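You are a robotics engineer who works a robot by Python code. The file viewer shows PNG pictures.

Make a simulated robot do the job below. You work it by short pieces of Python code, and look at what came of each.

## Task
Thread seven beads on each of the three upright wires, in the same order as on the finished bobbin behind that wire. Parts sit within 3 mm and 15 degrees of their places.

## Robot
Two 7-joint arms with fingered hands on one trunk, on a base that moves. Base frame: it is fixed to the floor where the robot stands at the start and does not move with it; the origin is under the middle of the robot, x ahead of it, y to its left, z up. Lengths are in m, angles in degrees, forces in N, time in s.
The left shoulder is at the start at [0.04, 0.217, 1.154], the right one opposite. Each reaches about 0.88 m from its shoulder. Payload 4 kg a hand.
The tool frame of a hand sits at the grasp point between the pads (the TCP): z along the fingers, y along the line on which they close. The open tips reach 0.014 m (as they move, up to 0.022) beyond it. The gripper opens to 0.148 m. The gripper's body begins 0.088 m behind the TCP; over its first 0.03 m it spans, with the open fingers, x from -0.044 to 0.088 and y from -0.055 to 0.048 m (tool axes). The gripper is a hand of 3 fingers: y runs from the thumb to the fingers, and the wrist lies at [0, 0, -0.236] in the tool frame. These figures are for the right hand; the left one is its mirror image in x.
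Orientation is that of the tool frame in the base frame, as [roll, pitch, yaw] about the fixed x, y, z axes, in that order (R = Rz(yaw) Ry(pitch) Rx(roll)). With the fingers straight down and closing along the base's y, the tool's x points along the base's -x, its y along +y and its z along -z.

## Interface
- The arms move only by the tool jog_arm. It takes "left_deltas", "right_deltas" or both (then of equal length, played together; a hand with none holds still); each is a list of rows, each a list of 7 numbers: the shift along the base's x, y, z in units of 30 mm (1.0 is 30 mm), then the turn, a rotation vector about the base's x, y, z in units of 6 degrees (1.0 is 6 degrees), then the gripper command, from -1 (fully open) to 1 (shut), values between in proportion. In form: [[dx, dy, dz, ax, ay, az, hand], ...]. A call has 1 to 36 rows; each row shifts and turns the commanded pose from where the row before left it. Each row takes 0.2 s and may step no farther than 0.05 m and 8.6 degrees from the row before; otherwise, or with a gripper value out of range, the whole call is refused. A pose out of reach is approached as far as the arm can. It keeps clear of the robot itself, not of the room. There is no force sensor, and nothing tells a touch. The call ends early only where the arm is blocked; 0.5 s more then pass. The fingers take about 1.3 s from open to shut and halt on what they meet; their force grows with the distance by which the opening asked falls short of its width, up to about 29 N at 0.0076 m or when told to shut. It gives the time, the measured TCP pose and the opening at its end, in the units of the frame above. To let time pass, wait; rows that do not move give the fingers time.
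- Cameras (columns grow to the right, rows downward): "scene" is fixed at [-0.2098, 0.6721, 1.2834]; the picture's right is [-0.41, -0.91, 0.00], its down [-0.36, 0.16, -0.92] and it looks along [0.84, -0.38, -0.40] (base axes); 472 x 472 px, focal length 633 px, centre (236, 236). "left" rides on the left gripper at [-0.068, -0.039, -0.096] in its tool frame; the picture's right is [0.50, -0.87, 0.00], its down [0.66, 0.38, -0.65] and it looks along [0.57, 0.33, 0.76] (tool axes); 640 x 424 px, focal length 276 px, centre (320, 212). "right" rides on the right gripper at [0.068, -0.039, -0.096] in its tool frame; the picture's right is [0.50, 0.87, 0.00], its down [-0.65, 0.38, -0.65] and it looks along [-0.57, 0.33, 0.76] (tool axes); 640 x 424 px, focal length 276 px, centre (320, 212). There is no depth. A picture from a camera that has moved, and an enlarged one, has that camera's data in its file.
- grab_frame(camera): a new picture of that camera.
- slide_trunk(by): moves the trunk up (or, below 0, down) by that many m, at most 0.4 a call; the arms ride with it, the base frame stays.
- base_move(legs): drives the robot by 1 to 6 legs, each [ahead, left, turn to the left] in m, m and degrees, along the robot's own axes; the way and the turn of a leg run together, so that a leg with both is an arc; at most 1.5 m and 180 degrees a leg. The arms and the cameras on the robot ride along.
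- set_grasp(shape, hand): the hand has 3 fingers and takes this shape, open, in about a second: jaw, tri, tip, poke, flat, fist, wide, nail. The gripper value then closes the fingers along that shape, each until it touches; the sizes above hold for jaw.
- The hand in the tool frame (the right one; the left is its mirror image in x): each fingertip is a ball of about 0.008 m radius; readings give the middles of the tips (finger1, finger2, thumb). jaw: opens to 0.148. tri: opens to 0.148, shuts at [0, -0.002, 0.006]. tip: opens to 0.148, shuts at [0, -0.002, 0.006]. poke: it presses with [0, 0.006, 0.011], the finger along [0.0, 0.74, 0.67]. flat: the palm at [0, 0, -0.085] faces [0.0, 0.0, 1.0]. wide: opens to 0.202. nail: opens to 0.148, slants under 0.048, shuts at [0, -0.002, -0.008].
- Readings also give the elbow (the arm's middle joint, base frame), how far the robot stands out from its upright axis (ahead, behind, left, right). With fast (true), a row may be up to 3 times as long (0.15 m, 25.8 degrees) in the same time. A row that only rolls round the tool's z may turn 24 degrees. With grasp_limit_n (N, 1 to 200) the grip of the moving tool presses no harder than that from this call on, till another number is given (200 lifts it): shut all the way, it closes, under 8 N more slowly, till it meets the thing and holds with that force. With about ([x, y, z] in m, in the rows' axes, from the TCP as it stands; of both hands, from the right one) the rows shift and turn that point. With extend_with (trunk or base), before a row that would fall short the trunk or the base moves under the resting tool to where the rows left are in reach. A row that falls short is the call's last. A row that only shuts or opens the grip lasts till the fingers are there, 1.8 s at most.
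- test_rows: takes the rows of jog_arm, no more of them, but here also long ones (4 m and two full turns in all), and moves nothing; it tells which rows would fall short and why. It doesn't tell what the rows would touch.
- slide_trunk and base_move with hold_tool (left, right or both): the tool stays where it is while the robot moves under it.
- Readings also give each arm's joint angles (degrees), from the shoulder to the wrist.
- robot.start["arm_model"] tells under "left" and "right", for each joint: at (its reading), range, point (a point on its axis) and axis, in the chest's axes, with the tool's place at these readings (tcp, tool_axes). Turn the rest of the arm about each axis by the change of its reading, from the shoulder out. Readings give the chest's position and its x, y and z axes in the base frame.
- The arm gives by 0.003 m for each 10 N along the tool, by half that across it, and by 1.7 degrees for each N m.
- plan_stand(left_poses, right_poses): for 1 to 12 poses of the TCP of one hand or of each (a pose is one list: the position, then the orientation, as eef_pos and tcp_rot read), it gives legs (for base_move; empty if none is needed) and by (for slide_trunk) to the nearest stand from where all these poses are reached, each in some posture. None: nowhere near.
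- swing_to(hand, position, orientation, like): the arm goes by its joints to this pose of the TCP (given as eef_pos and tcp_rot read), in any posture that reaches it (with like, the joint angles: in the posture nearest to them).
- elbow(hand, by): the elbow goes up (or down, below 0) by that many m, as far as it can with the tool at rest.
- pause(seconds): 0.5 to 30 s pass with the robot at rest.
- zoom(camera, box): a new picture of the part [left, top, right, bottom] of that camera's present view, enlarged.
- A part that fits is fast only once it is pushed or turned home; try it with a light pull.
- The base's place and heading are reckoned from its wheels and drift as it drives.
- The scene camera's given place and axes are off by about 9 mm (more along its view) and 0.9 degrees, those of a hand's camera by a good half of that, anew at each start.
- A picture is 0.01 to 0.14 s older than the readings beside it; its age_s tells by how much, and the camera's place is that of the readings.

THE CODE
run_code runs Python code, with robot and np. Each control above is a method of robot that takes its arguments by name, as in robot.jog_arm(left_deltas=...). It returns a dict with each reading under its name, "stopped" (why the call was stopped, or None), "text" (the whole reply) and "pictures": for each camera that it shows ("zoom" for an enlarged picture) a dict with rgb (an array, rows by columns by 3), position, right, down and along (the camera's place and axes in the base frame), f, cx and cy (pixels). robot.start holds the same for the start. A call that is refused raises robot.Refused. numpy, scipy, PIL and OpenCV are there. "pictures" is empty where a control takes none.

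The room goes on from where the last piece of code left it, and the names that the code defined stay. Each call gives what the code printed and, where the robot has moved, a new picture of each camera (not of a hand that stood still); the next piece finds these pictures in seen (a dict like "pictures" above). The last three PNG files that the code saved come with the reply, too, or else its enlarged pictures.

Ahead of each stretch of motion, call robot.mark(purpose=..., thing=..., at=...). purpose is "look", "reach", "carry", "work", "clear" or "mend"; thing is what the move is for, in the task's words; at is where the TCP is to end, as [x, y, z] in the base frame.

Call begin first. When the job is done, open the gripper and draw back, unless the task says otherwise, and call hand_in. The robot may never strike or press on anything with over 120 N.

Request:
begin()

```text
The code runs in /workdir/runs/start0.
time: 0.0
left_eef_pos: [0.3115, 0.3297, 1.0639]
left_tcp_rot: [-179.9, -0.1, -179.9]
left_opening: 0.148
left_shape: jaw
left_fingertips: [[-0.0714, 0.0412, 0.0055], [0.0707, 0.0407, 0.0064], [0.0006, -0.0822, 0.0061]]
left_joint angles: [-10.4, 123.8, 22.9, 132.4, -84.9, 89.4, -68.1]
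left_elbow: [0.1068, 0.5127, 1.3576]
right_eef_pos: [0.3799, 0.0456, 1.1531]
right_tcp_rot: [180.0, -0.2, 179.8]
right_opening: 0.1479
right_shape: jaw
right_fingertips: [[0.0709, 0.0416, 0.0065], [-0.0717, 0.0414, 0.0059], [-0.0005, -0.0826, 0.0061]]
right_joint angles: [116.3, 6.2, -78.3, 94.2, -107.0, 126.4, 138.8]
right_elbow: [0.3676, -0.2293, 1.3215]
trunk travel left (down, up): [-0.325, 0.181]
robot x, y, heading: [-0.0003, 0.0032, -0.1]
stands out: [0.463, 0.276, 0.596, 0.285]
chest position: [0.0038, 0.0024, 1.1542]
chest axes: [[1.0, 0.0, -0.0035], [0.0, 1.0, -0.0017], [0.0035, 0.0017, 1.0]]
at 0 s; pictures: scene, right, left
```

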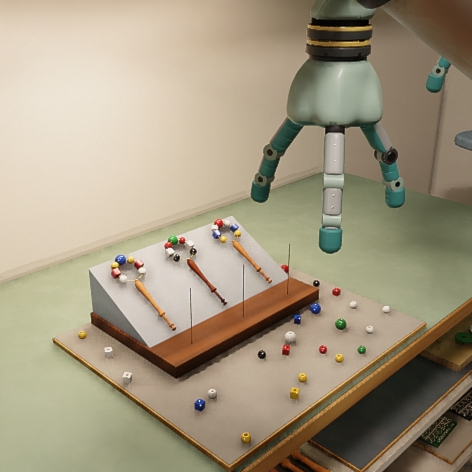

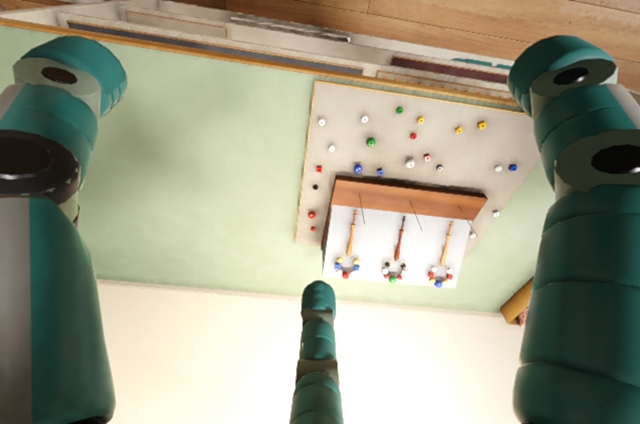

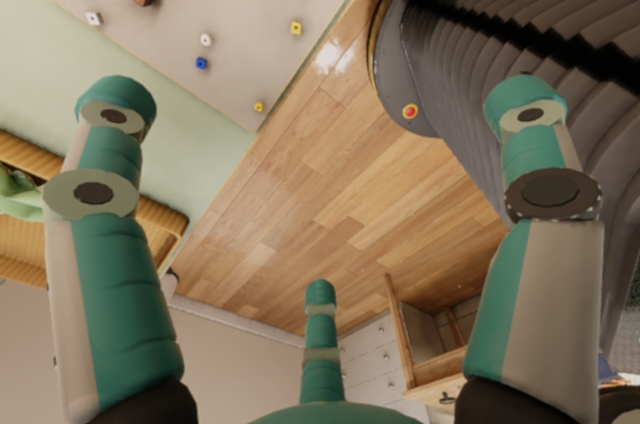

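```python
import numpy as np, cv2, json
from PIL import Image
S=robot.start
print(S.keys())
for k,v in S['pictures'].items():
    print(k,{a:(b if a!='rgb' else b.shape) for a,b in v.items()})
print(S['arm_model'])
z=robot.zoom(camera='scene',box=[90,200,260,370])
print(z.keys()); print(z['text'])
print({a:(b if a!='rgb' else b.shape) for a,b in z['pictures']['zoom'].items()})
```

```text
dict_keys(['stopped', 'text', 'time', 'left_eef_pos', 'left_tcp_rot', 'left_opening', 'left_shape', 'left_fingertips', 'left_joint angles', 'left_elbow', 'right_eef_pos', 'right_tcp_rot', 'right_opening', 'right_shape', 'right_fingertips', 'right_joint angles', 'right_elbow', 'trunk travel left (down, up)', 'robot x, y, heading', 'stands out', 'chest position', 'chest axes', 'pictures', 'arm_model'])
scene {'position': array([-0.2098,  0.6721,  1.2834]), 'right': array([-0.4108, -0.9117,  0.    ]), 'down': array([-0.365 ,  0.1644, -0.9164]), 'along': array([ 0.8355, -0.3764, -0.4003]), 'f': 633.3, 'cx': 236.0, 'cy': 236.0, 'age_s': 0.023, 'rgb': (472, 472, 3)}
right {'position': array([0.3128, 0.0069, 1.2503]), 'right': array([-0.4988,  0.8667,  0.0022]), 'down': array([0.6573, 0.3767, 0.6527]), 'along': array([ 0.5649,  0.327 , -0.7576]), 'f': 275.8, 'cx': 320.0, 'cy': 212.0, 'age_s': 0.034, 'rgb': (424, 640, 3)}
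left {'position': array([0.3789, 0.2909, 1.1621]), 'right': array([-4.998e-01, -8.661e-01,  2.000e-04]), 'down': array([-0.6555,  0.3784,  0.6537]), 'along': array([-0.5663,  0.3265, -0.7568]), 'f': 275.8, 'cx': 320.0, 'cy': 212.0, 'age_s': 0.037, 'rgb': (424, 640, 3)}
{'left': {'at': [-10.41, 123.81, 22.91, 132.4, -84.88, 89.39, -68.09], 'range': [[-66.0, 170.0], [-23.0, 147.0], [-147.0, 147.0], [2.0, 144.0], [-164.0, 164.0], [-164.0, 164.0], [-172.0, 172.0]], 'point': [[0.036, 0.1444, 0.0012], [0.036, 0.2146, 0.0013], [0.0468, 0.3055, 0.0615], [0.1009, 0.5112, 0.2065], [0.18, 0.4612, 0.1991], [0.3019, 0.3252, 0.1507], [0.3022, 0.3254, 0.0957]], 'axis': [[0.0, -1.0, -0.0017], [0.9842, 0.0003, -0.1772], [-0.0986, -0.8299, -0.5491], [0.2475, 0.514, -0.8213], [-0.6452, 0.7198, 0.256], [0.3198, 0.8022, 0.5042], [-0.0061, -0.0026, 1.0]], 'slides': [False, False, False, False, False, False, False], 'tcp': [0.3033, 0.3258, -0.085], 'tool_axes': [[-1.0, -0.0002, -0.0061], [-0.0002, 1.0, 0.0026], [0.0061, 0.0026, -1.0]]}, 'right': {'at': [116.32, 6.24, -78.34, 94.15, -107.02, 126.35, 138.79], 'range': [[-66.0, 170.0], [-23.0, 147.0], [-147.0, 147.0], [2.0, 144.0], [-164.0, 164.0], [-164.0, 164.0], [-172.0, 172.0]], 'point': [[0.036, -0.1484, 0.0007], [0.036, -0.2186, 0.0006], [0.1334, -0.2306, 0.0492], [0.361, -0.2293, 0.1695], [0.3824, -0.1435, 0.2009], [0.3712, 0.0414, 0.2381], [0.3714, 0.0415, 0.1831]], 'axis': [[0.0, -1.0, -0.0017], [0.4465, 0.0016, -0.8948], [0.8895, -0.1095, 0.4437], [-0.4569, -0.2024, 0.8662], [-0.0594, 0.9785, 0.1973], [-0.6488, 0.5728, -0.501], [0.0042, 0.0033, -1.0]], 'slides': [False, False, False, False, False, False, False], 'tcp': [0.3721, 0.0421, 0.0025], 'tool_axes': [[-1.0, 0.001, -0.0042], [0.001, 1.0, 0.0033], [0.0042, 0.0033, -1.0]]}}
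dict_keys(['stopped', 'text', '2.78 times; it has an f, cx and cy of its own', 'pictures'])
2.78 times; it has an f, cx and cy of its own
{'position': array([-0.2098,  0.6721,  1.2834]), 'right': array([-0.4108, -0.9117,  0.    ]), 'down': array([-0.365 ,  0.1644, -0.9164]), 'along': array([ 0.8355, -0.3764, -0.4003]), 'f': 1758.4, 'cx': 405.4, 'cy': 100.0, 'age_s': 0.023, 'rgb': (472, 472, 3)}
at 0 s; pictures: 002_zoom.png
```

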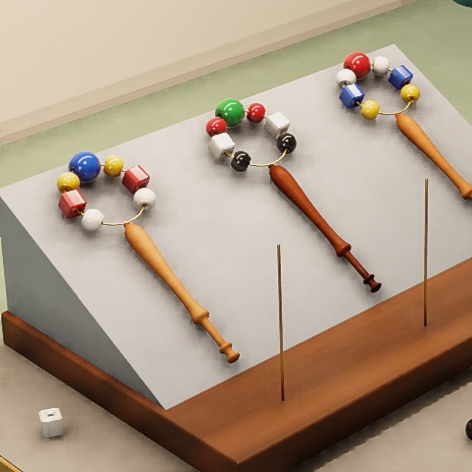

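```python
def save(rgb,name): Image.fromarray(np.asarray(rgb).astype(np.uint8)).save(name)
Z={}
for i,b in enumerate([[95,235,165,305],[145,215,215,285],[192,197,262,267]]):
    z=robot.zoom(camera='scene',box=b); Z[i]=z['pictures']['zoom']
```

```text
at 0 s; pictures: 003_zoom.png, 004_zoom.png, 005_zoom.png
```

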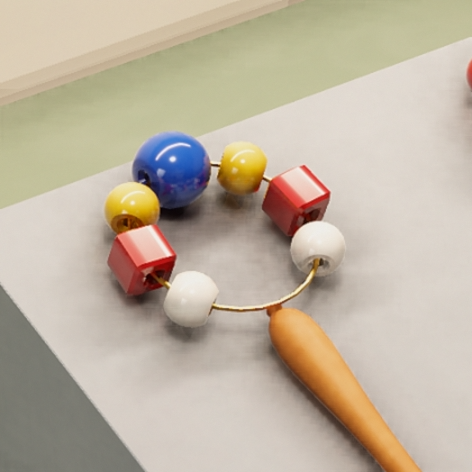

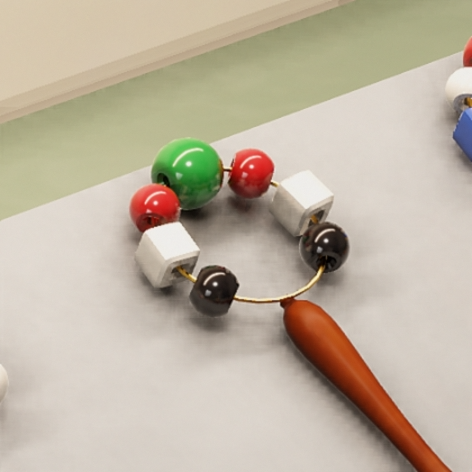

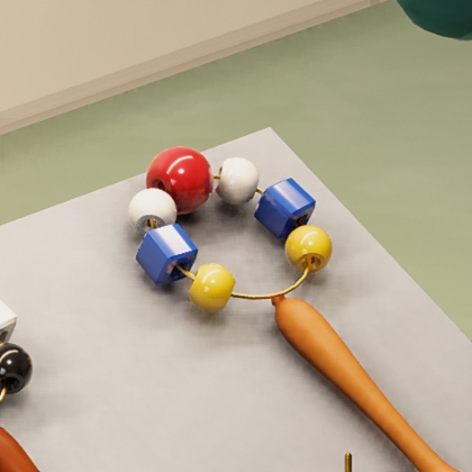

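```python
for i,b in enumerate([[60,310,220,470],[180,310,340,470],[250,240,410,400]]):
    z=robot.zoom(camera='scene',box=b); Z[10+i]=z['pictures']['zoom']
```

```text
at 0 s; pictures: 006_zoom.png, 007_zoom.png, 008_zoom.png
```

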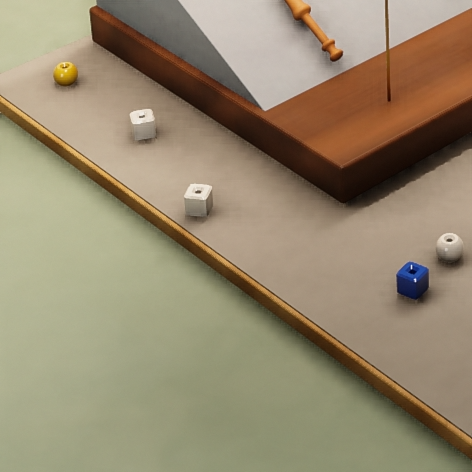

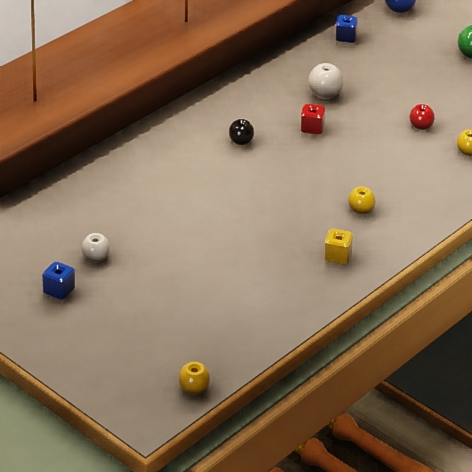

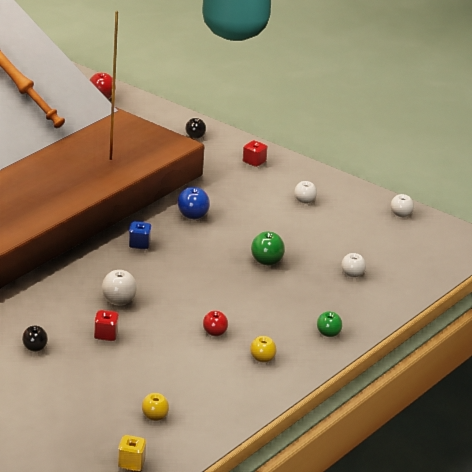

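```python
for i,b in enumerate([[280,70,540,310],[295,90,450,200],[400,100,540,250]]):
    z=robot.zoom(camera='right',box=b); Z[20+i]=z['pictures']['zoom']
```

```text
at 0 s; pictures: 009_zoom.png, 010_zoom.png, 011_zoom.png
```

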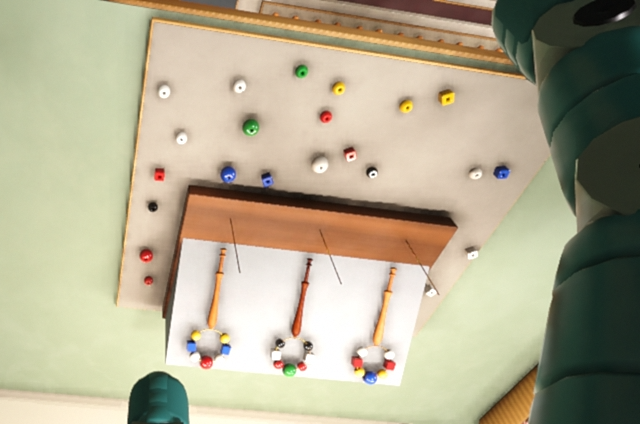

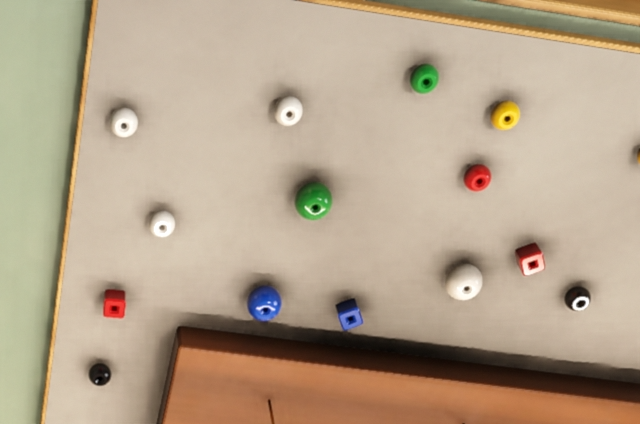

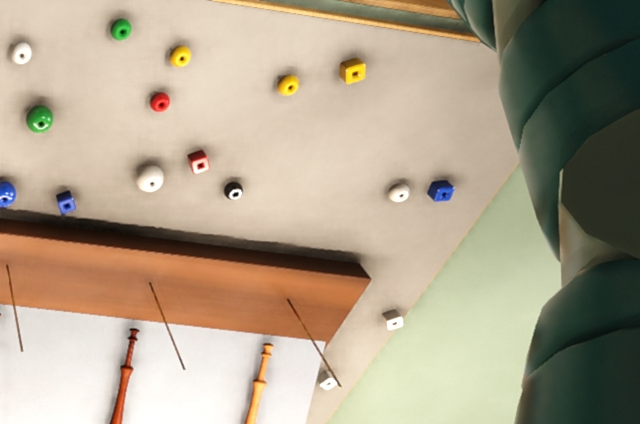

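```python
def ray(p,u,v):
    d=p['along']+p['right']*(u-p['cx'])/p['f']+p['down']*(v-p['cy'])/p['f']
    return np.array(p['position'],float), d/np.linalg.norm(d)
def proj(p,X):
    d=np.asarray(X,float)-p['position']
    zc=d@p['along']
    return np.stack([p['cx']+p['f']*(d@p['right'])/zc, p['cy']+p['f']*(d@p['down'])/zc],-1)
def tri(rays):
    A=np.zeros((3,3));b=np.zeros(3)
    for o,d in rays:
        M=np.eye(3)-np.outer(d,d);A+=M;b+=M@o
    X=np.linalg.solve(A,b)
    return X,[np.linalg.norm(np.cross(X-o,d)) for o,d in rays]
def onz(r,z):
    o,d=r; return o+d*(z-o[2])/d[2]
obs={
 'w1':[(12,402,205),(21,124,122)],
 'w2':[(12,305,191),(21,162,224)],
 'w3':[(12,353,264),(21,289,111)],
 'G':[(12,268,248),(21,313,201)],
 'g':[(12,329,323),(21,425,78)],
 'y1':[(12,263,348),(21,505,115)],
 'r1':[(12,215,323),(21,477,178)],
 'rc1':[(12,255,153),(21,114,303)],
 'k1':[(12,195,127),(21,100,374)],
 'B':[(12,194,202),(21,264,302)],
 'bc1':[(12,140,234),(21,349,314)],
 'W':[(12,119,287),(21,464,282)],
 'rc2':[(12,106,325),(21,530,259)],
 'k2':[(12,35,338),(21,578,298)],
 'y2':[(11,362,199),(22,288,85)],
 'yc':[(11,338,246),(22,353,71)],
 'w4':[(11,95,247),(22,399,192)],
 'bc2':[(11,59,280),(22,441,191)],
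 'wc1':[(10,198,200),(22,393,320)],
 'wc2':[(10,143,124),(22,328,381)],
 'C_base':[(12,111,159),(22,8,265)],
 'C_tip':[(12,116,12),(22,22,351)],
 'B_base':[(11,186,21),(22,151,282)],
 'A_base':[(11,35,100),(22,288,299)],
}
for k,v in obs.items():
    X,e=tri([ray(Z[i],a,b) for i,a,b in v]); print(k,X.round(4),np.round(e,4))
```

```text
w1 [0.4781 0.1064 0.7836] [0.0013 0.0013]
w2 [0.511  0.1464 0.7853] [0.0025 0.0025]
w3 [0.4363 0.1671 0.7865] [0.0011 0.0011]
G [0.4639 0.2003 0.7897] [0.0024 0.0024]
g [0.3948 0.2095 0.7884] [0.0006 0.0006]
y1 [0.3891 0.2502 0.7898] [0.0011 0.0011]
r1 [0.4172 0.2595 0.7895] [0.002 0.002]
rc1 [0.5596 0.1476 0.7853] [0.0036 0.0036]
k1 [0.6004 0.1624 0.786 ] [0.0043 0.0043]
B [0.5193 0.2111 0.7904] [0.0034 0.0034]
bc1 [0.5036 0.2524 0.7901] [0.0036 0.0036]
W [0.4598 0.2884 0.7932] [0.0033 0.0033]
rc2 [0.4349 0.3086 0.792 ] [0.0029 0.0029]
k2 [0.4386 0.3441 0.7928] [0.0033 0.0033]
y2 [0.3688 0.319  0.7926] [0.0016 0.0016]
yc [0.3427 0.3453 0.7941] [0.0015 0.0015]
w4 [0.3833 0.4394 0.7964] [0.0031 0.0031]
bc2 [0.3683 0.4615 0.7978] [0.0034 0.0034]
wc1 [0.4576 0.5272 0.7996] [0.0056 0.0056]
wc2 [0.5259 0.535  0.8003] [0.0071 0.0071]
C_base [0.5585 0.2406 0.8045] [0.0049 0.0049]
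C_tip [0.5598 0.2405 0.891 ] [0.0058 0.0058]
B_base [0.518  0.3365 0.8081] [0.0049 0.0049]
A_base [0.4788 0.4308 0.8112] [0.0051 0.0051]
at 0 s; pictures: none, as the robot has not moved
```

```python
print([m for m in dir(robot) if not m.startswith('_')])
z=robot.zoom(camera='scene',box=[240,60,440,260]); Z[30]=z['pictures']['zoom']
z=robot.zoom(camera='scene',box=[245,170,355,260]); Z[31]=z['pictures']['zoom']
z=robot.zoom(camera='left',box=[60,0,340,140]); Z[32]=z['pictures']['zoom']
for yaw in [180,125,-115]:
    P=[[x,y,zz,180,0,yaw] for x,y,zz in [(0.48,0.1,0.79),(0.66,0.17,0.79),(0.6,0.57,0.79),(0.3,0.45,0.79),(0.56,0.24,0.93),(0.48,0.43,0.93)]]
    print(yaw,robot.plan_stand(left_poses=P)['text'])
```

```text
['Refused', 'start']
180 legs: [[0.075, 0.0, 0.0], [0.0, 0.0, -15.0]]
by: -0.1
125 legs: [[0.075, 0.0, 0.0], [0.0, 0.0, -15.0]]
by: -0.1
-115 legs: [[0.075, 0.0, 0.0], [0.0, 0.0, -15.0]]
by: -0.1
at 0 s; pictures: scene, 012_zoom.png, 013_zoom.png, 014_zoom.png
```

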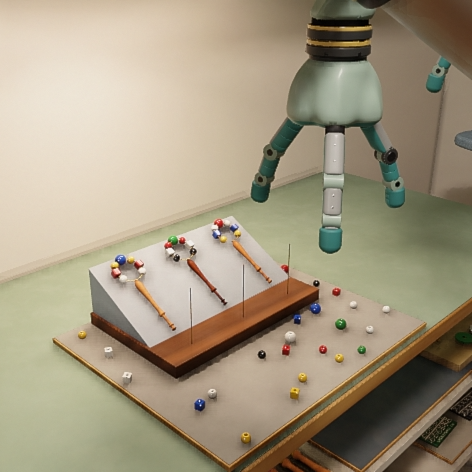

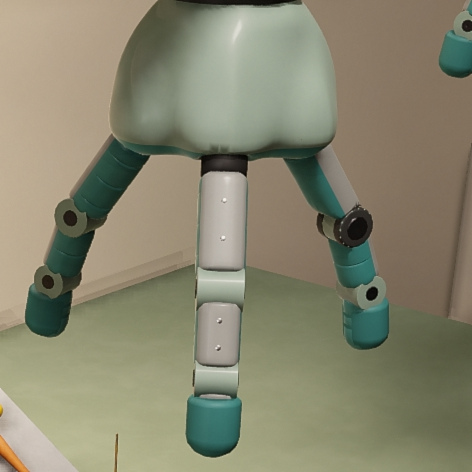

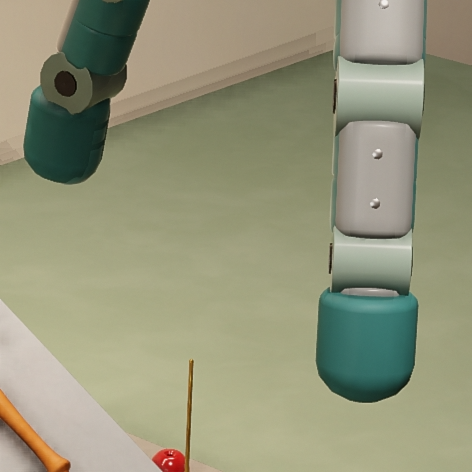

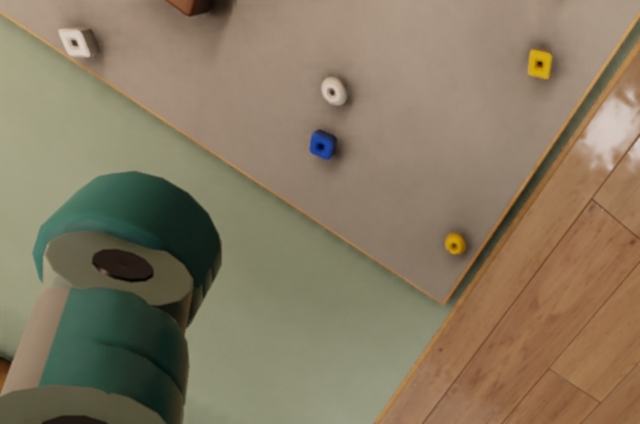

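```python
P0=S['pictures']
for nm,uv,zz in [('edge',(0,25),0.775),('edge',(250,65),0.775),('edge',(500,102),0.775),('floor',(130,0),0),('floor',(330,28),0),('floor',(500,60),0),('matcorner',(314,81),0.78),('matcorner',(294,242),0.78)]:
    print(nm,uv,onz(ray(P0['right'],*uv),zz).round(3))
for nm,uv,zz in [('edge',(350,0),0.775),('edge',(255,133),0.78),('edge',(170,265),0.775),('base',(368,55),0.25),('base',(385,110),0.25),('base',(420,135),0.25)]:
    print('L',nm,uv,onz(ray(P0['left'],*uv),zz).round(3))
print('R',onz(ray(Z[20],146,256),0.79),'r2',onz(ray(Z[20],149,280),0.788))
print('y3',onz(ray(Z[10],65,73),0.802),'y4',onz(ray(Z[11],194,378),0.797), onz(ray(Z[32],455,243),0.79))
for k,(i,u,v) in {'wc1':(32,77,43),'w4':(32,334,91),'bc2':(32,322,144),'yc':(32,539,64)}.items():
    X,e=tri([ray(Z[i],u,v),ray(Z[obs[k][1][0]],*obs[k][1][1:])]); print(k,X.round(4),np.round(e,4))
z=robot.zoom(camera='right',box=[100,0,520,140])
z=robot.zoom(camera='scene',box=[236,280,472,472])
```

```text
edge (0, 25) [ 0.589 -0.362  0.775]
edge (250, 65) [ 0.459 -0.033  0.775]
edge (500, 102) [0.302 0.354 0.775]
floor (130, 0) [ 0.713 -0.548  0.   ]
floor (330, 28) [0.426 0.119 0.   ]
floor (500, 60) [0.175 0.774 0.   ]
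matcorner (314, 81) [0.429 0.064 0.78 ]
matcorner (294, 242) [0.781 0.203 0.78 ]
L edge (350, 0) [0.343 0.273 0.775]
L edge (255, 133) [0.273 0.462 0.78 ]
L edge (170, 265) [0.121 0.825 0.775]
L base (368, 55) [0.153 0.259 0.25 ]
L base (385, 110) [-0.025  0.275  0.25 ]
L base (420, 135) [-0.169  0.2    0.25 ]
R [0.67274167 0.19342878 0.79      ] r2 [0.70933129 0.21798907 0.788     ]
y3 [0.56874189 0.55766188 0.802     ] y4 [0.29056232 0.43480429 0.797     ] [0.30328695 0.4286289  0.79      ]
wc1 [0.4589 0.5066 0.8232] [0.0044 0.0044]
w4 [0.3885 0.4269 0.8114] [0.0054 0.0054]
bc2 [0.3745 0.4487 0.8122] [0.0058 0.0058]
yc [0.3482 0.337  0.8049] [0.0053 0.0053]
at 0 s; pictures: 019_zoom.png, 020_zoom.png
```

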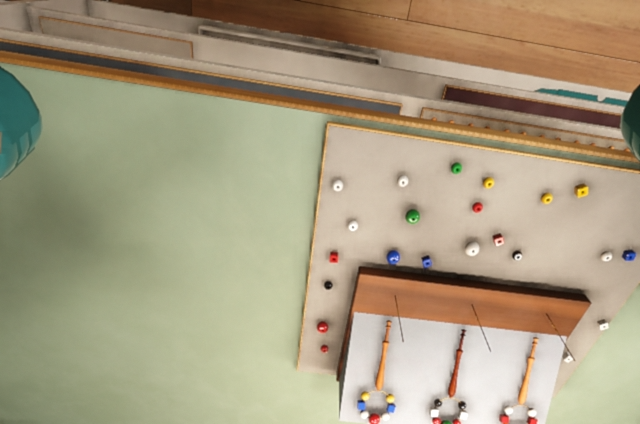

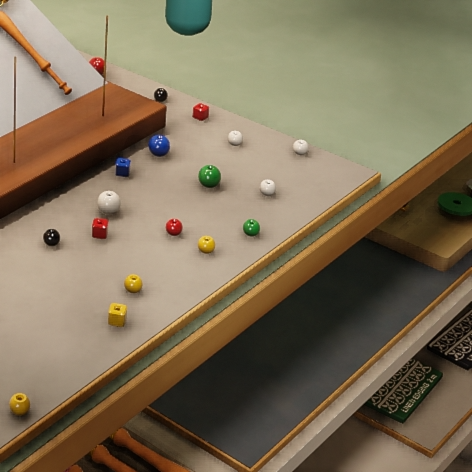

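```python
def zm(cam,u,v,h=None,show=False):
    W,H=(472,472) if cam=='scene' else (640,424)
    if h is None: h=H/12
    w=h*W/H
    u=min(max(u,w),W-w); v=min(max(v,h),H-h)
    return robot.zoom(camera=cam,box=[float(u-w),float(v-h),float(u+w),float(v+h)])['pictures']['zoom']
def crop(p,u,v,r,s=4):
    M=np.float32([[s,0,s*(r-u)+ (s-1)/2],[0,s,s*(r-v)+(s-1)/2]])
    return cv2.warpAffine(np.asarray(p['rgb']),M,(int(2*r*s),int(2*r*s)),flags=cv2.INTER_CUBIC)
a=zm('scene',206,399); b=zm('scene',246,430); c=zm('scene',191,300); 
print(a['f'],a['cx'],a['cy'])
save(np.vstack([np.hstack([crop(a,195,270,60),crop(a,275,205,60)]),np.hstack([crop(b,236,280,60),crop(c,236,170,60)])]),'a.png')
```

```text
3803.2 416.2 -742.8
at 0 s; pictures: a.png
```

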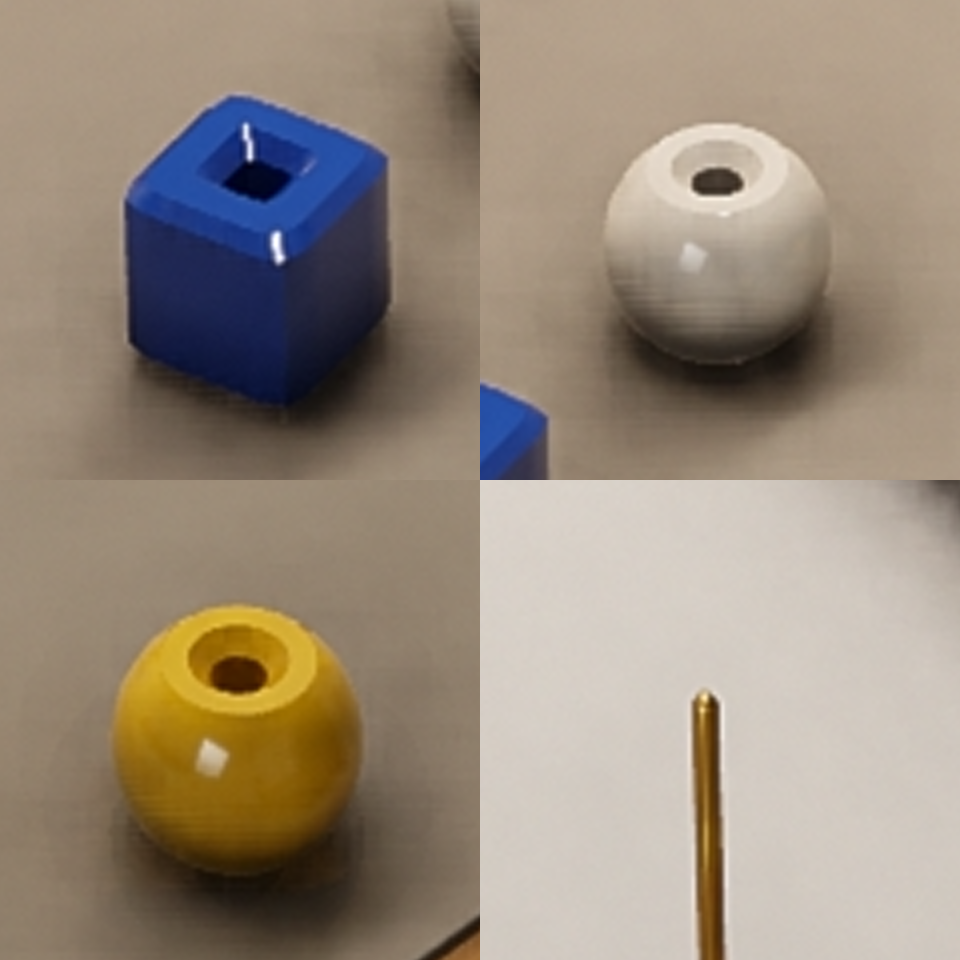

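```python
from scipy.spatial.transform import Rotation as Rot
robot.mark(purpose='reach',thing='beads on the mat',at=[0.392,0.33,1.064])
r=robot.base_move(legs=[[0.08,0,0]])
print(r['text'])
last=r
```

```text
time: 2.1
left_eef_pos: [0.3898, 0.3292, 1.0637]
left_tcp_rot: [-179.9, -0.1, -179.9]
left_opening: 0.148
left_shape: jaw
left_fingertips: [[-0.0714, 0.0412, 0.0055], [0.0707, 0.0407, 0.0064], [0.0006, -0.0822, 0.0061]]
left_joint angles: [-10.5, 123.8, 22.9, 132.4, -84.9, 89.4, -68.1]
left_elbow: [0.1861, 0.5137, 1.3588]
right_eef_pos: [0.459, 0.0452, 1.1529]
right_tcp_rot: [-179.9, -0.2, 179.8]
right_opening: 0.1479
right_shape: jaw
right_fingertips: [[0.0709, 0.0416, 0.0065], [-0.0717, 0.0414, 0.0059], [-0.0005, -0.0826, 0.0061]]
right_joint angles: [116.3, 6.2, -78.4, 94.1, -107.0, 126.4, 138.7]
right_elbow: [0.4472, -0.2266, 1.3217]
trunk travel left (down, up): [-0.325, 0.181]
robot x, y, heading: [0.0785, -0.0013, -0.0]
stands out: [0.462, 0.276, 0.596, 0.285]
chest position: [0.0837, 0.0011, 1.1539]
chest axes: [[1.0, -0.0009, -0.0029], [0.0009, 1.0, -0.0018], [0.0029, 0.0018, 1.0]]
at 2 s; pictures: scene, right, left
```

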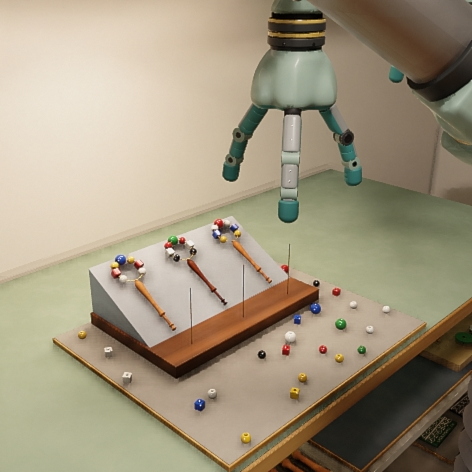

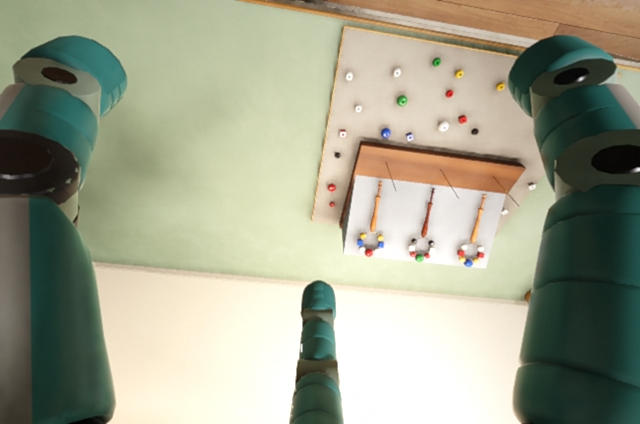

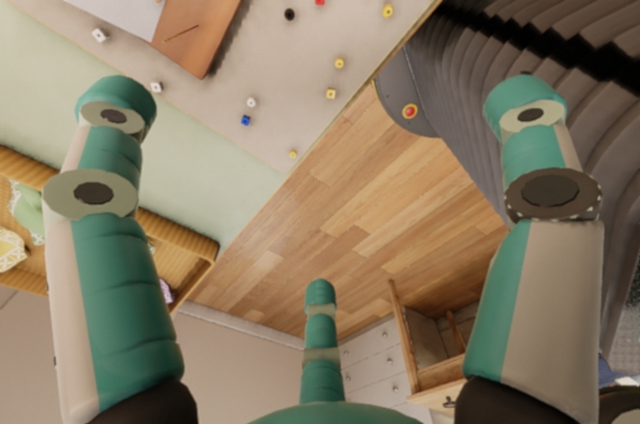

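```python
from scipy.spatial import ConvexHull
from scipy.optimize import least_squares
from scipy.ndimage import map_coordinates, gaussian_filter
CAL={'scene':np.zeros(6),'left':np.zeros(6),'right':np.zeros(6)}
def cal(p,d=None):
    d=CAL[p['cam']] if d is None else d
    R=np.stack([p['right'],p['down'],p['along']],1)
    U,_,Vt=np.linalg.svd(R); R=U@Vt
    Rt=R@Rot.from_rotvec(d[3:]).as_matrix()
    q=dict(p); q['position']=np.array(p['position'])+R@d[:3]; q['right'],q['down'],q['along']=Rt[:,0],Rt[:,1],Rt[:,2]
    return q
def grab(cam):
    r=robot.grab_frame(camera=cam); p=r['pictures'][cam]; p['cam']=cam; return p
def zmX(p0,X,h=None):
    u,v=proj(cal(p0),X); p=zm(p0['cam'],u,v,h); p['cam']=p0['cam']; return p
SH={'s':dict(R=0.0059,h=0.0098,rf=0.0036),'b':dict(R=0.0085,h=0.0148,rf=0.0045),'c':dict(a=0.0052,h=0.0104,ch=0.0008)}
def shape_pts(kind,yaw=0):
    s=SH[kind]
    if kind in 'sb':
        zs=np.linspace(-1,1,17)*s['h']/2
        c2=(s['h']/2)**2/(1-(s['rf']/s['R'])**2)
        rs=s['R']*np.sqrt(1-zs**2/c2); t=np.linspace(0,2*np.pi,48,endpoint=False)
        return np.array([[r*np.cos(a),r*np.sin(a),z] for r,z in zip(rs,zs) for a in t])
    a,h,ch=s['a'],s['h']/2,s['ch']
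    P=[[sx*aa,sy*aa,sz*hh] for sx in(-1,1) for sy in(-1,1) for sz in(-1,1) for aa,hh in((a,h-ch),(a-ch,h))]
    return np.array(P)@Rot.from_euler('z',yaw,degrees=True).as_matrix().T
def outline(q,X,pts,n=90):
    uv=proj(q,X+pts); H=uv[ConvexHull(uv).vertices]; H=np.vstack([H,H[:1]])
    L=np.r_[0,np.cumsum(np.linalg.norm(np.diff(H,axis=0),axis=1))]
    s=(np.arange(n)+.5)/n*L[-1]; i=np.searchsorted(L,s)-1
    T=(H[i+1]-H[i]); T/=np.linalg.norm(T,axis=1)[:,None]
    P=H[i]+T*(s-L[i])[:,None]; N=np.stack([T[:,1],-T[:,0]],1)
    if ((P-P.mean(0))*N).sum()<0: N=-N
    return P,N
def feat(p,sig=0.8):
    f=np.log(np.asarray(p['rgb']).astype(np.float32)+12)
    L=f.mean(2,keepdims=True); f=np.concatenate([L*1.0,(f-L)*1.6],2)
    return gaussian_filter(f,(sig,sig,0))
def samp(F,uv): return np.stack([map_coordinates(F[...,c],[uv[...,1]-.5,uv[...,0]-.5],order=1,mode='nearest') for c in range(F.shape[2])],-1)
def edge_score(F,P,N):
    g=np.linalg.norm(samp(F,P+N*1.0)-samp(F,P-N*1.0),axis=-1)
    T=np.stack([-N[...,1],N[...,0]],-1)
    t=np.linalg.norm(samp(F,P+T*1.0)-samp(F,P-T*1.0),axis=-1)
    return np.maximum(g-t,0)
def fit_bead(p,X,kind,yaw=0,search=25,fit_yaw=True,mask=None,yr=45):
    q=cal(p); F=feat(p); F2=feat(p,1.5); c0=proj(q,X)
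    best=None
    yaws=[yaw] if (kind!='c' or not fit_yaw) else yaw+np.arange(-yr,yr+1,7.5)
    g=np.arange(-search,search+1,2.0); D=np.stack(np.meshgrid(g,g),-1).reshape(-1,2)
    for y in yaws:
        P,N=outline(q,X,shape_pts(kind,y),48)
        sc=np.sqrt(np.minimum(edge_score(F2,P[None]+D[:,None],np.broadcast_to(N,(len(D),)+N.shape)),0.25)).mean(1)
        i=sc.argmax()
        if best is None or sc[i]>best[0]: best=(sc[i],D[i],y)
    d=best[1].copy(); y=float(best[2]); s=1.0
    for it,w in enumerate([4,3,2.5,2]):
        P,N=outline(q,X,shape_pts(kind,y)*s); P=P+d
        ts=np.arange(-w,w+.01,.25)
        sc=edge_score(F,P[:,None]+N[:,None]*ts[None,:,None],np.broadcast_to(N[:,None],(len(P),len(ts),2)))
        j=sc.argmax(1); m=sc.max(1); ok=(m>0.03)&(j>0)&(j<len(ts)-1)
        E=P+N*ts[j][:,None]
        if mask is not None: ok&=mask(E,N)
        E=E[ok]; wt=np.sqrt(np.minimum(m[ok],0.2)/0.2)
        def res(x):
            uv=proj(q,X+shape_pts(kind,x[3])*x[2])+x[:2]; eq=ConvexHull(uv).equations
            return np.r_[wt*(E@eq[:,:2].T+eq[:,2]).max(1),(x[2]-1)*20,(x[3]-y)*(0.02 if kind=='c' and fit_yaw else 10)]
        o=least_squares(res,[d[0],d[1],s,y],loss='soft_l1',f_scale=0.4,x_scale=[1,1,.02,3],diff_step=None)
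        d=o.x[:2]; s=o.x[2]; y=o.x[3]
    P,N=outline(q,X,shape_pts(kind,y)*s)
    return dict(uv=c0+d,s=s,yaw=y,n=len(E),rms=float(np.sqrt(np.mean(o.fun[:-2]**2))),P=P+d,E=E,score=best[0])
def tile(p,f,label='',size=160):
    c=f['uv']; r=max(np.abs(f['P']-c).max()*1.5,20); s=size/(2*r)
    M=np.float32([[s,0,s*(r-c[0]+.5)-.5],[0,s,s*(r-c[1]+.5)-.5]])
    im=cv2.warpAffine(np.asarray(p['rgb']),M,(size,size),flags=cv2.INTER_CUBIC)
    for e in f['P'][::2]:
        cv2.circle(im,tuple(np.round(((e-c+r)*s-.5)*16).astype(int)),10,(255,0,255),-1,cv2.LINE_AA,4)
    cv2.putText(im,label,(2,12),0,0.42,(0,0,0),2); cv2.putText(im,label,(2,12),0,0.42,(255,255,255),1)
    return im
def montage(ts,n=7):
    ts=list(ts)
    while len(ts)%n: ts.append(np.zeros_like(ts[0]))
    return np.vstack([np.hstack(ts[i:i+n]) for i in range(0,len(ts),n)])
KIND={k:('c' if 'c' in k else 'b' if k in 'GBWR' else 's') for k in list(obs)[:20]+['R','r2','y3','y4']}
print(KIND)
# rough places, from the scene camera
sc0=grab('scene'); 
sobs={k:obs[k][0] for k in list(obs)[:20]}; sobs.update(y3=(10,65,73),y4=(11,194,378),R=(12,101,84))
BX={}; BY={k:0. for k in KIND}
for k,(i,u,v) in sobs.items(): BX[k]=onz(ray(Z[i],u,v),0.79)
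BX['r2']=np.array([0.705,0.215,0.79])
OBS=[]; ts=[]
for k in sobs:
    if k=='R': continue
    p=zmX(sc0,BX[k]); f=fit_bead(p,BX[k],KIND[k],search=10); BY[k]=f['yaw']
    OBS.append(dict(k=k,p={a:b for a,b in p.items() if a!='rgb'},uv=f['uv'],view='scene',s=f['s']))
    ts.append(tile(p,f,f"{k} {f['s']:.2f} {f['rms']:.2f} {f['yaw']:.0f}"))
save(montage(ts,6),'a.png')
```

```text
{'w1': 's', 'w2': 's', 'w3': 's', 'G': 'b', 'g': 's', 'y1': 's', 'r1': 's', 'rc1': 'c', 'k1': 's', 'B': 'b', 'bc1': 'c', 'W': 'b', 'rc2': 'c', 'k2': 's', 'y2': 's', 'yc': 'c', 'w4': 's', 'bc2': 'c', 'wc1': 'c', 'wc2': 'c', 'R': 'b', 'r2': 's', 'y3': 's', 'y4': 's'}
at 2 s; pictures: a.png
```

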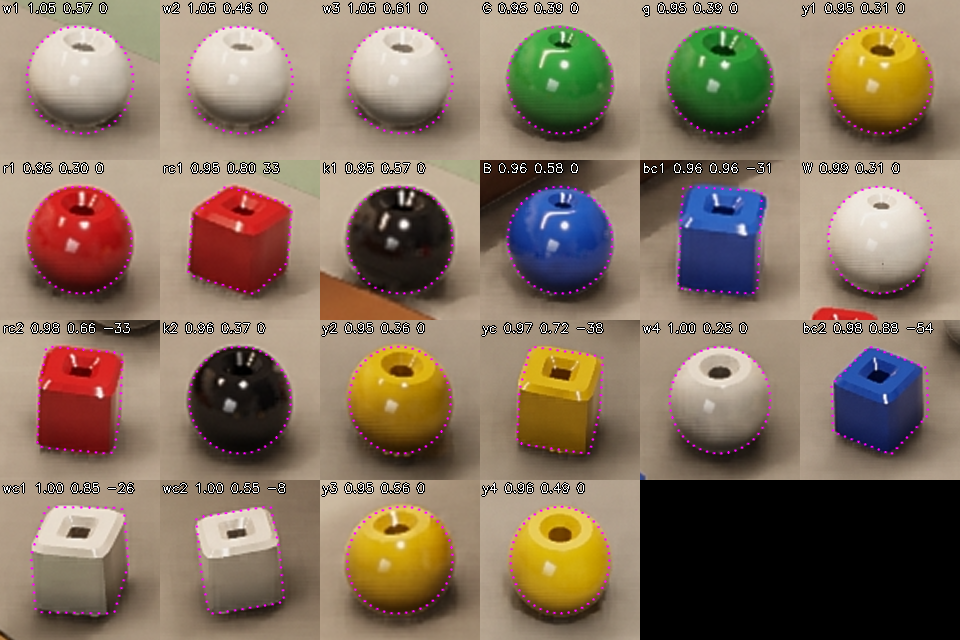

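```python
def feat(p,sig=0.8):
    f=np.asarray(p['rgb']).astype(np.float32)/110.
    L=f.mean(2,keepdims=True); f=np.concatenate([L*1.0,(f-L)*1.6],2)
    return gaussian_filter(f,(sig,sig,0))
SH={'s':dict(R=0.00575,h=0.0096,rf=0.0035),'b':dict(R=0.00825,h=0.0145,rf=0.0042),'c':dict(a=0.0050,h=0.0100,ch=0.0007)}
def strip(p): return {a:b for a,b in p.items() if a!='rgb'}
def measure(p0,keys,view,search=10,guess=None,fit_yaw=True,yr=15):
    ts=[];out=[]
    for k in keys:
        X=BX[k] if guess is None or k not in guess else onz(ray(cal(p0),*guess[k]),BX[k][2])
        p=zmX(p0,X); f=fit_bead(p,X,KIND[k],BY[k],search=search,fit_yaw=fit_yaw,yr=yr)
        out.append(dict(k=k,p=strip(p),uv=f['uv'],view=view,s=f['s'],yaw=f['yaw'],rms=f['rms']))
        ts.append(tile(p,f,f"{k} {f['s']:.2f} {f['rms']:.2f} {f['yaw']:.0f}"))
    return out,ts
OBS,ts=measure(sc0,[k for k in sobs if k!='R'],'scene')
for o in OBS: BY[o['k']]=o['yaw']
print([(o['k'],round(o['s'],2)) for o in OBS])
R1=grab('right'); L1=grab('left')
gR=dict(w1=(349,76),w2=(358,108),w3=(397,72),G=(402,101),g=(437,62),y1=(459,74),r1=(450,93),rc1=(343,133),k1=(337,155),B=(385,133),bc1=(410,137),W=(443,127),rc2=(462,119),k2=(474,131),y2=(500,87),R=(332,187),r2=(332,204),wc1=(532,186))
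gL=dict(wc2=(99,35),wc1=(156,87),w4=(251,102),bc2=(245,120),y4=(293,154),yc=(331,93),y2=(339,62),y1=(387,11),k2=(289,14))
o1,t1=measure(R1,gR,'R1',guess=gR); o2,t2=measure(L1,gL,'L1',guess=gL)
save(montage(t1+t2,7),'a.png')
```

```text
[('w1', np.float64(0.91)), ('w2', np.float64(0.93)), ('w3', np.float64(1.0)), ('G', np.float64(0.99)), ('g', np.float64(0.99)), ('y1', np.float64(0.99)), ('r1', np.float64(0.99)), ('rc1', np.float64(0.99)), ('k1', np.float64(0.98)), ('B', np.float64(0.99)), ('bc1', np.float64(1.01)), ('W', np.float64(1.02)), ('rc2', np.float64(1.02)), ('k2', np.float64(0.99)), ('y2', np.float64(1.01)), ('yc', np.float64(1.02)), ('w4', np.float64(0.95)), ('bc2', np.float64(1.03)), ('wc1', np.float64(1.03)), ('wc2', np.float64(1.03)), ('y3', np.float64(1.0)), ('y4', np.float64(0.99))]
at 2 s; pictures: a.png
```

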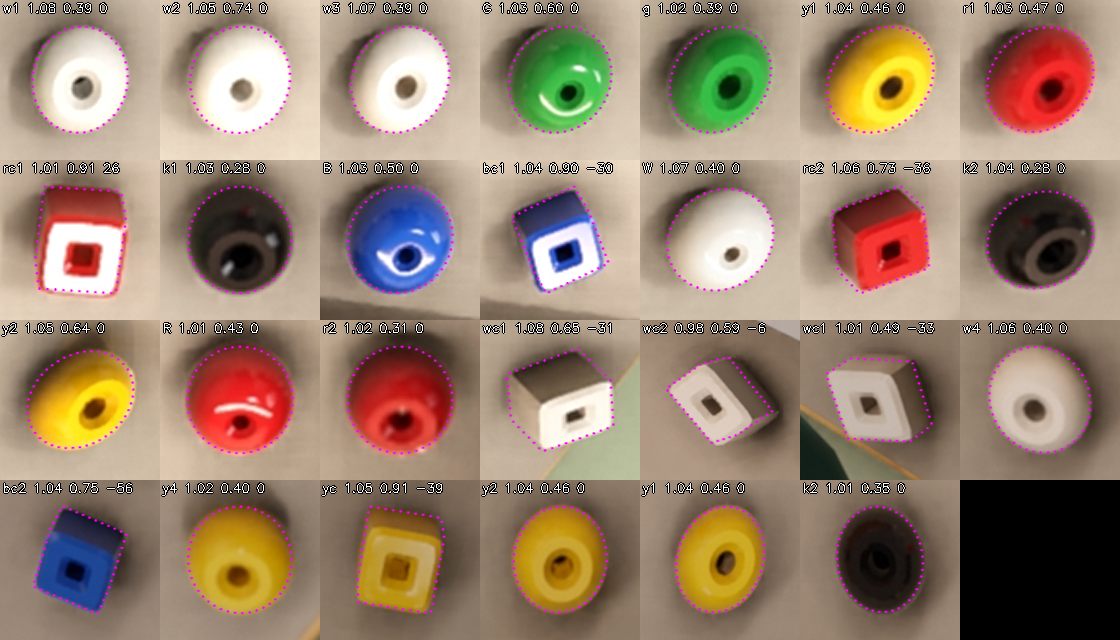

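```python
OBS+=o1+o2
WR=0.0007
def fit_wire(p,T,search=25,L=0.02,ssearch=None):
    """T: centre of the rounded tip. returns its pixel"""
    q=cal(p); F=feat(p,0.7); a=proj(q,T); b=proj(q,T-[0,0,L]); e=(b-a); Lp=np.linalg.norm(e); e/=Lp; n=np.array([-e[1],e[0]])
    w=WR*q['f']/((T-q['position'])@q['along'])
    ssearch=ssearch or search
    ss=np.arange(-ssearch-4*w-6,Lp+ssearch,0.5); ts=np.arange(-search,search+.01,0.25)
    G=a+ss[:,None,None]*e+ts[None,:,None]*n
    cen=np.mean([samp(F,G+n*k*w) for k in(-.75,-.4,0,.4,.75)],0); l=samp(F,G-n*(w+2.5)); r_=samp(F,G+n*(w+2.5))
    cl=(samp(F,G-n*w*.75)+samp(F,G-n*w*.4))/2; cr=(samp(F,G+n*w*.75)+samp(F,G+n*w*.4))/2
    Rg=np.minimum(np.linalg.norm(cen-l,axis=-1),np.linalg.norm(cen-r_,axis=-1))
    E=np.linalg.norm(samp(F,G-n*(w+1))-samp(F,G-n*(w-1)),axis=-1)**.5*np.linalg.norm(samp(F,G+n*(w+1))-samp(F,G+n*(w-1)),axis=-1)**.5
    sel=(ss>min(ssearch,Lp*.4))&(ss<Lp)
    best=None
    for sl in np.arange(-.04,.041,.005):
        sh=np.round(sl*ss[sel]/.25).astype(int)
        pr=np.mean([np.roll(x,-k) for x,k in zip((np.minimum(E,.4)+.5*np.minimum(Rg,.4))[sel],sh)],0)
        j=pr.argmax()
        if best is None or pr[j]>best[0]: best=(pr[j],ts[j],sl)
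    _,t0,sl=best
    prof=map_coordinates(Rg,[np.arange(len(ss)),(t0+sl*ss-ts[0])/.25],order=1,mode='nearest')
    m=int(max(3*w,6)/.5); cs=np.r_[0,np.cumsum(np.minimum(prof,np.median(prof[sel])*1.3))]
    idx=np.arange(m,len(ss)-m); st=(cs[idx+m]-2*cs[idx]+cs[idx-m]); st[np.abs(ss[idx]+w)>ssearch]=-9
    s0=ss[idx[st.argmax()]]+w*0.75
    uv=a+e*s0+n*(t0+sl*s0)
    P=np.array([uv+e*s+n*(sl*s+k*w) for s in np.linspace(0,6*w,8) for k in(-1,-1,1,1)]+[uv-e*w]*2)
    return dict(uv=uv,P=P,slope=sl,score=best[0],n=n,e=e,w=w)
WX={'wA':np.array([0.479,0.431,0.895]),'wB':np.array([0.518,0.3365,0.893]),'wC':np.array([0.559,0.2405,0.891])}
def measure_w(p0,guess,view,search=14):
    out=[];ts=[]
    for k,g in guess.items():
        X=WX[k] if g is None else onz(ray(cal(p0),*g),WX[k][2])
        p=zmX(p0,X); f=fit_wire(p,X,search=search)
        out.append(dict(k=k,p=strip(p),uv=f['uv'],view=view)); ts.append(tile(p,f,f"{k} {f['slope']:.3f} {f['score']:.2f}"))
    return out,ts
o1,t1=measure_w(sc0,dict(wA=(190.6,288.5),wB=(243.5,264.5),wC=(289.5,244)),'scene')
o2,t2=measure_w(R1,dict(wA=(519,206),wB=(458,197),wC=(396,190)),'R1')
o3,t3=measure_w(L1,dict(wA=(166,41)),'L1')
save(montage(t1+t2+t3,4),'a.png')
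```

```text
at 2 s; pictures: a.png
```

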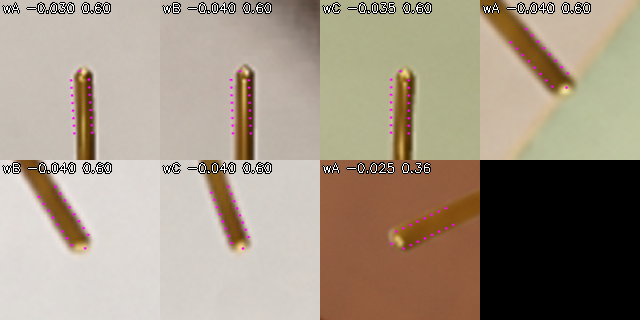

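```python
def fit_wire(p,T,search=25,L=0.02,ssearch=None):
    q=cal(p); F=feat(p,0.6); a=proj(q,T); b=proj(q,T-[0,0,L]); e=(b-a); Lp=np.linalg.norm(e); e/=Lp; n=np.array([-e[1],e[0]])
    w=WR*q['f']/((T-q['position'])@q['along'])
    ssearch=ssearch or search
    ss=np.arange(-ssearch-4*w-8,Lp+ssearch,0.5); ts=np.arange(-search,search+.01,0.25)
    G=a+ss[:,None,None]*e+ts[None,:,None]*n
    nm=lambda x:np.linalg.norm(x,axis=-1)
    E=np.sqrt(nm(samp(F,G-n*(w+1))-samp(F,G-n*(w-1)))*nm(samp(F,G+n*(w+1))-samp(F,G+n*(w-1))))
    sel=(ss>min(ssearch,Lp*.4))&(ss<Lp)
    best=None
    for sl in np.arange(-.03,.031,.003):
        sh=np.round(sl*ss[sel]/.25).astype(int)
        pr=np.mean([np.roll(x,-k) for x,k in zip(np.sqrt(E)[sel],sh)],0)-abs(sl)*0.3
        j=pr.argmax()
        if best is None or pr[j]>best[0]: best=(pr[j],ts[j],sl)
    _,t0,sl=best
    C=a+ss[:,None]*e+(t0+sl*ss)[:,None]*n
    l=samp(F,C-n*(w+3)); r_=samp(F,C+n*(w+3))
    prof=np.mean([np.minimum(nm(samp(F,C+n*k*w)-l),nm(samp(F,C+n*k*w)-r_)) for k in(-.5,-.25,0,.25,.5)],0)
    m=int(max(2*w,5)/.5); cs=np.r_[0,np.cumsum(np.minimum(prof,np.median(prof[sel])*0.6))]
    idx=np.arange(m,len(ss)-m); st=(cs[idx+m]-2*cs[idx]+cs[idx-m]); st[np.abs(ss[idx]+w)>ssearch]=-9
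    s0=ss[idx[st.argmax()]]+w*0.95
    uv=a+e*s0+n*(t0+sl*s0)
    P=np.array([uv+e*s+n*(sl*s+k*w) for s in np.linspace(0,6*w,8) for k in(-1,-1,1,1)]+[uv-e*w]*2)
    return dict(uv=uv,P=P,slope=sl,score=best[0],n=n,e=e,w=w)
o1,t1=measure_w(sc0,dict(wA=(190.6,288.5),wB=(243.5,264.5),wC=(289.5,244)),'scene')
o2,t2=measure_w(R1,dict(wA=(519,206),wB=(458,197),wC=(396,190)),'R1')
o3,t3=measure_w(L1,dict(wA=(166,41)),'L1')
save(montage(t1+t2+t3,4),'a.png')
OBS+=o1+o2+o3
VD={}
def bundle(OBS,verbose=True,vs=(0.0002,0.0008)):
    global Z0
    bk=sorted({o['k'] for o in OBS if o['k'] in KIND}); wk=sorted({o['k'] for o in OBS if o['k'] not in KIND})
    views=sorted({o['view'] for o in OBS if o['p']['cam']!='scene'}); cams=['scene','left','right']
    x0=np.r_[np.concatenate([CAL[c] for c in cams]),globals().get('Z0',0.785),np.ravel([BX[k][:2] for k in bk]),np.ravel([WX[k] for k in wk]),np.zeros(6*len(views))]
    def unpack(x):
        C={c:x[6*i:6*i+6] for i,c in enumerate(cams)}; z0=x[18]; i=19; X={}
        for k in bk: X[k]=np.r_[x[i:i+2],z0+SH[KIND[k]]['h']/2]; i+=2
        for k in wk: X[k]=x[i:i+3]; i+=3
        V={v:x[i+6*j:i+6*j+6] for j,v in enumerate(views)}
        return C,z0,X,V
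    def res(x,split=False):
        C,z0,X,V=unpack(x); r=[]; cache={}
        for o in OBS:
            p=o['p']; v=o['view']
            if v not in cache: cache[v]=cal(p,C[p['cam']]+V.get(v,0))
            q=dict(cache[v]); q.update(f=p['f'],cx=p['cx'],cy=p['cy'])
            r.append((proj(q,X[o['k']])-o['uv'])/o.get('sig',0.7))
        if split: return r
        pr=[C['scene']/np.r_[.006,.006,.009,[.012]*3],C['left']/np.r_[[.004]*3,[.007]*3],C['right']/np.r_[[.004]*3,[.007]*3]]
        pr+=[V[v]/np.r_[[vs[0]]*3,[vs[1]]*3] for v in views]
        tz=[X[k][2] for k in wk if k in('wA','wB','wC')]
        pr+=[(np.array(tz)-np.mean(tz))/0.0005]
        return np.concatenate(r+pr)
    o=least_squares(res,x0,loss='soft_l1',f_scale=2.0,x_scale=1e-3)
    C,z0,X,V=unpack(o.x); CAL.update({c:C[c].copy() for c in C}); Z0=z0; VD.update(V)
    for k in bk: BX[k]=X[k]
    for k in wk: WX[k]=X[k].copy()
    cov=np.linalg.pinv(o.jac.T@o.jac); sd=np.sqrt(np.diag(cov))
    if verbose:
        for i,c in enumerate(cams): print(c,(C[c][:3]*1e3).round(2),np.degrees(C[c][3:]).round(2),'sd',(sd[6*i:6*i+3]*1e3).round(2),np.degrees(sd[6*i+3:6*i+6]).round(2))
        print('Z0',round(z0,4),sd[18].round(4)); print({k:X[k].round(4) for k in wk})
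        r=res(o.x,True)
        for v in ['scene']+views:
            e=np.array([ri*ob.get('sig',0.7) for ri,ob in zip(r,OBS) if ob['view']==v]); print(v,len(e),'rms px',np.sqrt((e**2).mean()).round(2),'' if v=='scene' else ((V[v][:3]*1e3).round(2),np.degrees(V[v][3:]).round(3)))
        print('out',[(ob['view'],ob['k'],(ri*ob.get('sig',0.7)).round(1)) for ri,ob in zip(r,OBS) if np.abs(ri).max()>3])
bundle(OBS)
for k in BX: print(k,BX[k].round(4))
```

```text
scene [  5.29  -7.31 -15.35] [ 0.22  0.03 -0.24] sd [4.38 3.68 9.47] [0.05 0.24 0.11]
left [0.73 0.51 0.26] [-0.28  0.31  0.51] sd [3.02 3.03 2.77] [0.14 0.18 0.2 ]
right [0.32 0.11 6.08] [ 0.57 -0.49  0.04] sd [3.3  2.82 3.52] [0.14 0.19 0.2 ]
Z0 0.7918 0.0052
{'wA': array([0.4803, 0.4209, 0.8987]), 'wB': array([0.5172, 0.3261, 0.8987]), 'wC': array([0.5542, 0.2311, 0.8987])}
scene 25 rms px 0.45 
L1 10 rms px 0.22 (array([0., 0., 0.]), array([-0.004,  0.004,  0.006]))
R1 21 rms px 0.2 (array([0.  , 0.  , 0.01]), array([ 0.006, -0.005,  0.001]))
out []
w1 [0.4712 0.0993 0.7966]
w2 [0.5041 0.1385 0.7966]
w3 [0.4319 0.1582 0.7966]
G [0.4595 0.1912 0.799 ]
g [0.3925 0.1997 0.7966]
y1 [0.3876 0.2401 0.7966]
r1 [0.4151 0.2491 0.7966]
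rc1 [0.5517 0.1401 0.7968]
k1 [0.592  0.1544 0.7966]
B [0.5144 0.2023 0.799 ]
bc1 [0.4998 0.2429 0.7968]
W [0.4579 0.278  0.799 ]
rc2 [0.4339 0.298  0.7968]
k2 [0.4386 0.3335 0.7966]
y2 [0.369  0.3084 0.7966]
yc [0.3439 0.334  0.7968]
w4 [0.386  0.429  0.7966]
bc2 [0.3714 0.4515 0.7968]
wc1 [0.4612 0.5183 0.7968]
wc2 [0.5303 0.5266 0.7968]
y3 [0.5893 0.5508 0.7966]
y4 [0.2956 0.4247 0.7966]
R [0.6572 0.1812 0.799 ]
r2 [0.6941 0.2042 0.7966]
at 2 s; pictures: a.png
```

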